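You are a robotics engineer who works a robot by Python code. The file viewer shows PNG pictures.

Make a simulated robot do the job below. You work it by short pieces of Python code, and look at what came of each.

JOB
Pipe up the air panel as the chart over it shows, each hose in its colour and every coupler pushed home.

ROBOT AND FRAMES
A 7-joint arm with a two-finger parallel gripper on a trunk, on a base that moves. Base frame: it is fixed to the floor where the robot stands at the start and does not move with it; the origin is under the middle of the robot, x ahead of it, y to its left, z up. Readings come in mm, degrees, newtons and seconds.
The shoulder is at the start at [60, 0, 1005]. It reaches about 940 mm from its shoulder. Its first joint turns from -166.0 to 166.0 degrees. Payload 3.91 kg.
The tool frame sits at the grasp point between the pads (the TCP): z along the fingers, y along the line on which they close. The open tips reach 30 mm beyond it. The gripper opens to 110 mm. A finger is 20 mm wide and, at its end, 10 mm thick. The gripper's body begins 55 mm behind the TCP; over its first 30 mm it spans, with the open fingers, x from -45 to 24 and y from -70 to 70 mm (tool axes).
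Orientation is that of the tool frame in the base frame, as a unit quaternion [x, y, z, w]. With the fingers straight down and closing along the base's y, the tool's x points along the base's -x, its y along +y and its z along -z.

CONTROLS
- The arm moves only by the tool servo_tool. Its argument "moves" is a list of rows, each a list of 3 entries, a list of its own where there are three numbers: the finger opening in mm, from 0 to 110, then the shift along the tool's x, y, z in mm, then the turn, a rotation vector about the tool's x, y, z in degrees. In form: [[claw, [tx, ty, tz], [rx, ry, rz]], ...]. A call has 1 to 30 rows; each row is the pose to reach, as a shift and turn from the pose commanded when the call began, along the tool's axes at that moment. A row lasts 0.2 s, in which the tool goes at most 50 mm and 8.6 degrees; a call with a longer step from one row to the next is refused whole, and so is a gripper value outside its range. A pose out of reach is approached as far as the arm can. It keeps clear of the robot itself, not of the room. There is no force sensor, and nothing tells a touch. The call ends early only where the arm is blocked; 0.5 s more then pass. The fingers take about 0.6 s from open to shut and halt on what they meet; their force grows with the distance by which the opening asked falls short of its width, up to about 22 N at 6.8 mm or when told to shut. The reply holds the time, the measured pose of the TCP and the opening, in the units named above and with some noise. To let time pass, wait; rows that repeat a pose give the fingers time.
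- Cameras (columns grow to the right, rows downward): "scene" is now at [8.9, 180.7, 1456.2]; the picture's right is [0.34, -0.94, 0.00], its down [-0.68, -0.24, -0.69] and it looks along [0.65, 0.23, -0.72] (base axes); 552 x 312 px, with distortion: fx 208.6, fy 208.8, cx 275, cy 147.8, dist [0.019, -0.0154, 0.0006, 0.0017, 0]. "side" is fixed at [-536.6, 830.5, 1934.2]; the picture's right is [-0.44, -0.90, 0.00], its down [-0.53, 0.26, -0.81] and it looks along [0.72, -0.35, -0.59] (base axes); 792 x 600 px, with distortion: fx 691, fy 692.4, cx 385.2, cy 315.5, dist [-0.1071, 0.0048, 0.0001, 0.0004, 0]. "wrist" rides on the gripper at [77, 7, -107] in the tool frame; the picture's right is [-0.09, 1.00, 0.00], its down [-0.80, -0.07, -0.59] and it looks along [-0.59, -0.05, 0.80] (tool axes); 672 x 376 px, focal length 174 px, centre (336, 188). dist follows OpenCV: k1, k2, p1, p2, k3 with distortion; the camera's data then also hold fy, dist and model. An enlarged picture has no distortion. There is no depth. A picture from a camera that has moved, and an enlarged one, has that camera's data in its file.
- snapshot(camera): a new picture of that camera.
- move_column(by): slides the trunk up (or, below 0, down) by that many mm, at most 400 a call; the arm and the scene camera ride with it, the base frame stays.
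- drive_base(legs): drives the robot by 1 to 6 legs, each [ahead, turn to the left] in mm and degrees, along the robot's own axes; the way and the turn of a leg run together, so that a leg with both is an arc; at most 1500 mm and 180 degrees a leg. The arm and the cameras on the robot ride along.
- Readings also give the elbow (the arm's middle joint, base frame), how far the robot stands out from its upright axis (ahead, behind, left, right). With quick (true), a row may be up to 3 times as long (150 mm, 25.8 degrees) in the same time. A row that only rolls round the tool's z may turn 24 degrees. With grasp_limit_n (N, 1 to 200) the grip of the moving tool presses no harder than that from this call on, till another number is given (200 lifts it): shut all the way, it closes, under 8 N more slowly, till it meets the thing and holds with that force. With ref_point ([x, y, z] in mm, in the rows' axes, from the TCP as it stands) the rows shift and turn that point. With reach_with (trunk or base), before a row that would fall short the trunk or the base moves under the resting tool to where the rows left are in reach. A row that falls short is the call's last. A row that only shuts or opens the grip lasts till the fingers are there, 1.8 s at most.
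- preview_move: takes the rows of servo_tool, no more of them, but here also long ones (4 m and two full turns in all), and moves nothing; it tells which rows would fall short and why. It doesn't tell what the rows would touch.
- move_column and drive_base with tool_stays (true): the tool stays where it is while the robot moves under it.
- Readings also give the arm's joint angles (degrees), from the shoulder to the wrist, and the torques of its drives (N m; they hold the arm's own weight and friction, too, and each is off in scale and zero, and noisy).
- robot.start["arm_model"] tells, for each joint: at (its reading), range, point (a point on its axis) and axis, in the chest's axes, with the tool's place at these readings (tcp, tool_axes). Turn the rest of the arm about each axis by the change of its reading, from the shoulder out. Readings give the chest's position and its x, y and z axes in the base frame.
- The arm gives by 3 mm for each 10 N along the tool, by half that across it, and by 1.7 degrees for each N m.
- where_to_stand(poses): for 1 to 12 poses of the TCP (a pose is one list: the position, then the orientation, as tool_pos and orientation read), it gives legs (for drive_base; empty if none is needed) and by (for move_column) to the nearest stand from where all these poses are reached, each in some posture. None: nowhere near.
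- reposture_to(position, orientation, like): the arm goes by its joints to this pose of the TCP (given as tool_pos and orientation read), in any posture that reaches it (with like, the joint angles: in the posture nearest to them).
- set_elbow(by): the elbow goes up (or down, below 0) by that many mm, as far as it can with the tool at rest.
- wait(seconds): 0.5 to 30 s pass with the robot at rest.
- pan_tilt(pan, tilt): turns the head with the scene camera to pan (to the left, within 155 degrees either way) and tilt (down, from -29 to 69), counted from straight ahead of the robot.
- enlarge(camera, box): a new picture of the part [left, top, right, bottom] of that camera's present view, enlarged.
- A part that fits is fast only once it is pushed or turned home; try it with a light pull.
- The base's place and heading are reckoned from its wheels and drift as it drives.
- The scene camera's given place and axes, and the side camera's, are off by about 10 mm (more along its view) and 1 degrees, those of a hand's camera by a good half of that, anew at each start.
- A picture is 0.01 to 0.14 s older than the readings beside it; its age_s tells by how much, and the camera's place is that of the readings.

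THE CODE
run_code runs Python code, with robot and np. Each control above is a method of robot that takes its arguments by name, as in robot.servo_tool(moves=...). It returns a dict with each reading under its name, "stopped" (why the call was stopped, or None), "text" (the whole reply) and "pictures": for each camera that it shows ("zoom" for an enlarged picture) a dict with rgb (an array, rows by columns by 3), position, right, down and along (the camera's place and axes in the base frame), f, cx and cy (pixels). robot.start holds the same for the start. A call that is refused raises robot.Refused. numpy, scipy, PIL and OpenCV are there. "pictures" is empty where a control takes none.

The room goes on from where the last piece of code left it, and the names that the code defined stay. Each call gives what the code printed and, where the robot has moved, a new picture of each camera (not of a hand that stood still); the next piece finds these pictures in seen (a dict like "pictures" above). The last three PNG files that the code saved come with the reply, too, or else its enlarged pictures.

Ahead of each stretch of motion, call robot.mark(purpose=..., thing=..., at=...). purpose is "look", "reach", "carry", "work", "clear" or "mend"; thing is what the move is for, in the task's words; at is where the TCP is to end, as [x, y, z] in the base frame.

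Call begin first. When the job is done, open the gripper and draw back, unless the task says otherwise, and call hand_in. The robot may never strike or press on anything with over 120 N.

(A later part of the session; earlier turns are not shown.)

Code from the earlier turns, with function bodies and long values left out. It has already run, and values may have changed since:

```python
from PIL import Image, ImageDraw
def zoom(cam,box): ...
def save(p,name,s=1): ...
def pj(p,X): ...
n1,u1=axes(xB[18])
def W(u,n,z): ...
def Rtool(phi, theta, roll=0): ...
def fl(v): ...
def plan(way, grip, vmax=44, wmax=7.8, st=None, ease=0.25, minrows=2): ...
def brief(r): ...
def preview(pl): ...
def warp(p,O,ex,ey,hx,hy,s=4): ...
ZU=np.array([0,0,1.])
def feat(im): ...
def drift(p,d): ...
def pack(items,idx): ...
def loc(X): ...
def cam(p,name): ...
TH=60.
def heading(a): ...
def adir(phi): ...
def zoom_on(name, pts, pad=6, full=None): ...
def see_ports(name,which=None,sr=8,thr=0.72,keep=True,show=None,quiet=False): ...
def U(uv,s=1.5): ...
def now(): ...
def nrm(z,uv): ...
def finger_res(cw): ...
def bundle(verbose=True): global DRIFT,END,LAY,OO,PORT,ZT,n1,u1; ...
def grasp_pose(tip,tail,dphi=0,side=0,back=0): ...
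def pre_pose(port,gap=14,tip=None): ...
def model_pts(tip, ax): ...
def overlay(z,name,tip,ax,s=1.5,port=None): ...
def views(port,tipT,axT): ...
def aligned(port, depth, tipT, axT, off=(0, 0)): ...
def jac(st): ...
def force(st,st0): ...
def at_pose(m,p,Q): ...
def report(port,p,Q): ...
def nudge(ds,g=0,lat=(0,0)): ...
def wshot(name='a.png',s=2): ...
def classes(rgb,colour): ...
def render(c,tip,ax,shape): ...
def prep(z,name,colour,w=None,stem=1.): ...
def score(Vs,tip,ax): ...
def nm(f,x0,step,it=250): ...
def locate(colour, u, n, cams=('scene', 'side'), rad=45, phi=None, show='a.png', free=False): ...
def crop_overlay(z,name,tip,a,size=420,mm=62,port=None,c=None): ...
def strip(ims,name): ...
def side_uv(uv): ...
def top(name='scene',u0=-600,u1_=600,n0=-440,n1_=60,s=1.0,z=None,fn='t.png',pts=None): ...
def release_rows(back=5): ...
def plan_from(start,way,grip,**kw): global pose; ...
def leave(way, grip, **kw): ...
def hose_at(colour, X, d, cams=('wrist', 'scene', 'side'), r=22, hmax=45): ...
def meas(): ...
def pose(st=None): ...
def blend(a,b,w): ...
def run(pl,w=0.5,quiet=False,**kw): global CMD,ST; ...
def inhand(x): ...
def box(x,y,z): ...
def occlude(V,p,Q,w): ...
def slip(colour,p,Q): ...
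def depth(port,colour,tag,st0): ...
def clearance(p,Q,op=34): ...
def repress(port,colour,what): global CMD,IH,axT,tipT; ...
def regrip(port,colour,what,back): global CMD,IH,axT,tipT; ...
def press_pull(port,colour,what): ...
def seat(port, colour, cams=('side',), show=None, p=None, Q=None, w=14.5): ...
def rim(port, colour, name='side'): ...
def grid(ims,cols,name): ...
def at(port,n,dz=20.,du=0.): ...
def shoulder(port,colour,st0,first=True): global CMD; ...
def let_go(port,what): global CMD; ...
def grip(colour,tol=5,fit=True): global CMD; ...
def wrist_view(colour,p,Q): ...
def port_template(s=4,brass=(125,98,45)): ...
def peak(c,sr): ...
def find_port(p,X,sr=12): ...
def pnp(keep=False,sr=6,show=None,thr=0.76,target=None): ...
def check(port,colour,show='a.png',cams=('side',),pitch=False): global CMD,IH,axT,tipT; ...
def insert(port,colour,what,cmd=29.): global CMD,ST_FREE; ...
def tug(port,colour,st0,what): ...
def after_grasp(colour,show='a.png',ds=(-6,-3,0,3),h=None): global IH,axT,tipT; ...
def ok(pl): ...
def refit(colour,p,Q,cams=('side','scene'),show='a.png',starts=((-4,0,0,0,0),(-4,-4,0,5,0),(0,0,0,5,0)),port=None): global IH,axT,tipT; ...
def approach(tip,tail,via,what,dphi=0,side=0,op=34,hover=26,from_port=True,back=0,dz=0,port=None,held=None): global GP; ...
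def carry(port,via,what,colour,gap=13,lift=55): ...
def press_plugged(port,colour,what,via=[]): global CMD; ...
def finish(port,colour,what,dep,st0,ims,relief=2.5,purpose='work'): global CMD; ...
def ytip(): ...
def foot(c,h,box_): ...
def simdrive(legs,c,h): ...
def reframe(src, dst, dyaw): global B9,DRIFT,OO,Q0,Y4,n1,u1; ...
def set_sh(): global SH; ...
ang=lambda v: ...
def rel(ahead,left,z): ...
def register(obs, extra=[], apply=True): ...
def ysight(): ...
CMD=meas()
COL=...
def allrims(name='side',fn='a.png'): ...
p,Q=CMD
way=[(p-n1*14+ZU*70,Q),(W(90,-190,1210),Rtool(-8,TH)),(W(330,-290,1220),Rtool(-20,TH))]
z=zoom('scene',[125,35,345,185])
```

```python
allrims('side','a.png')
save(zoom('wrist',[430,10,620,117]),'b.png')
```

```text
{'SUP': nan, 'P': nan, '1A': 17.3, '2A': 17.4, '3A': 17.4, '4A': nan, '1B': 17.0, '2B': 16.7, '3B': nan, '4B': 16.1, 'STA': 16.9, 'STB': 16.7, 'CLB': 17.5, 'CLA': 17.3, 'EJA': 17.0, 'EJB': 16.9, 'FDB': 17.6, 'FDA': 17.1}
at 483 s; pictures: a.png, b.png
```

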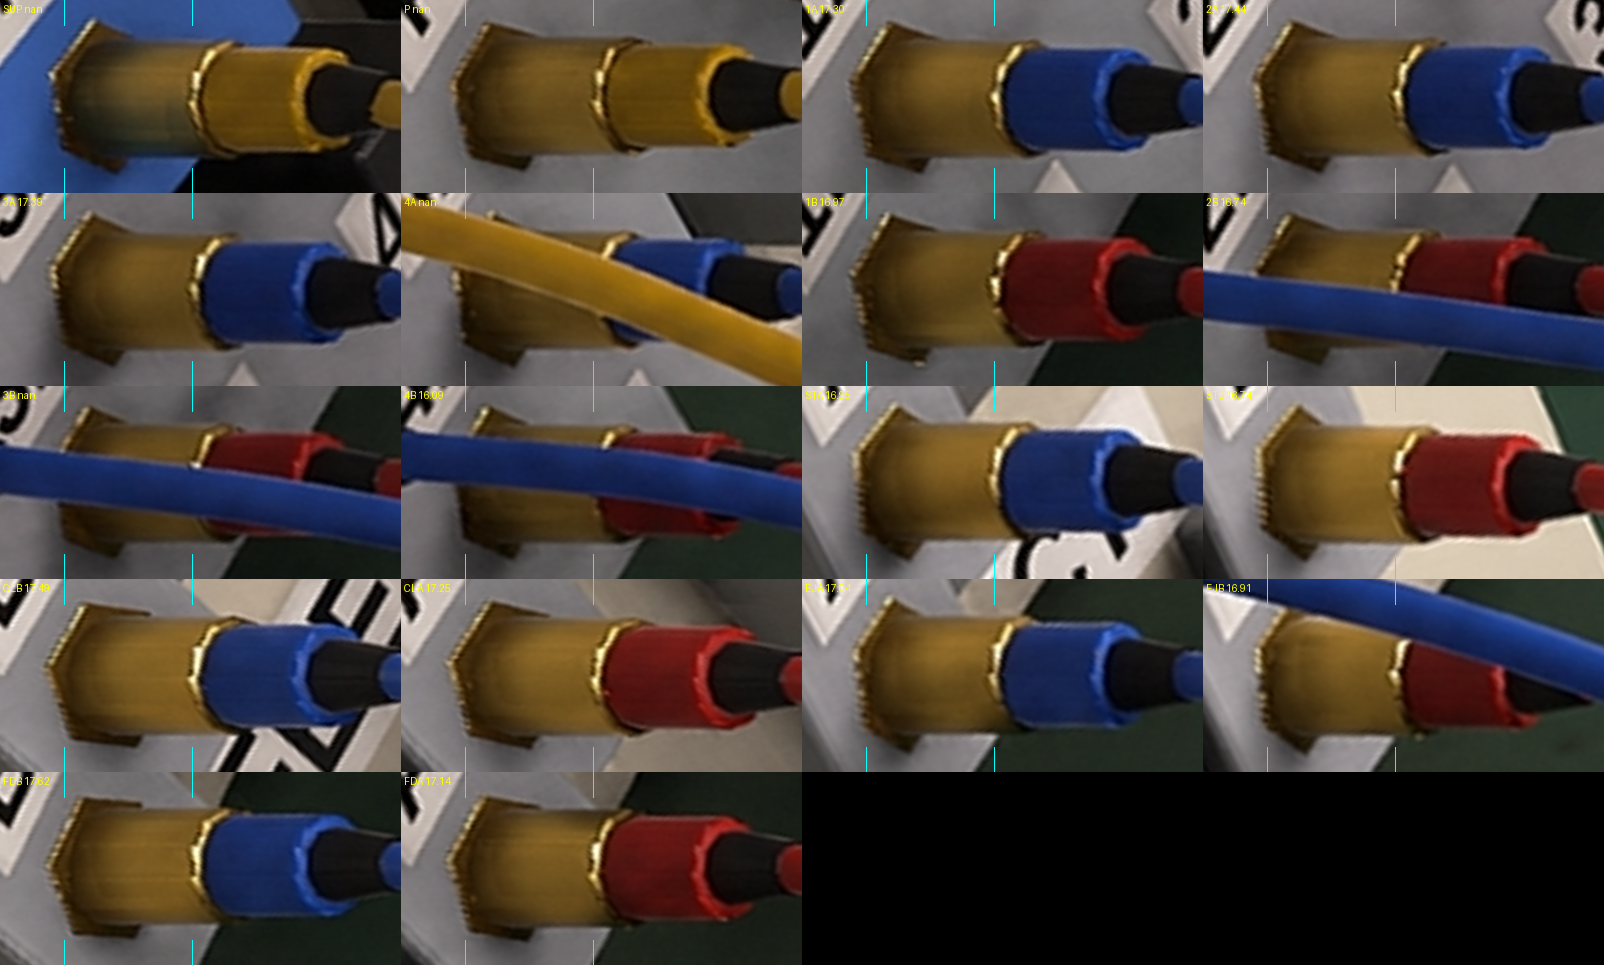

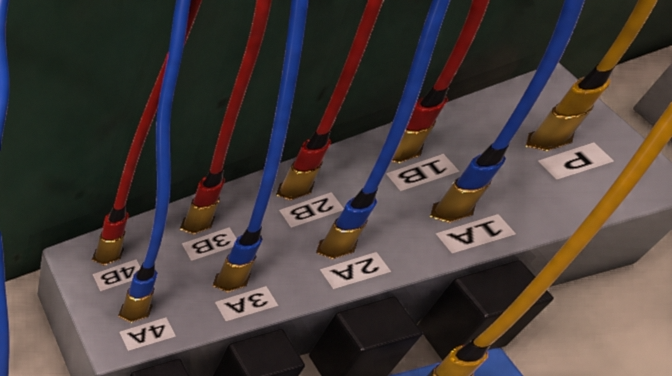

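Request:
hand_in()

```text
Handed in.
```

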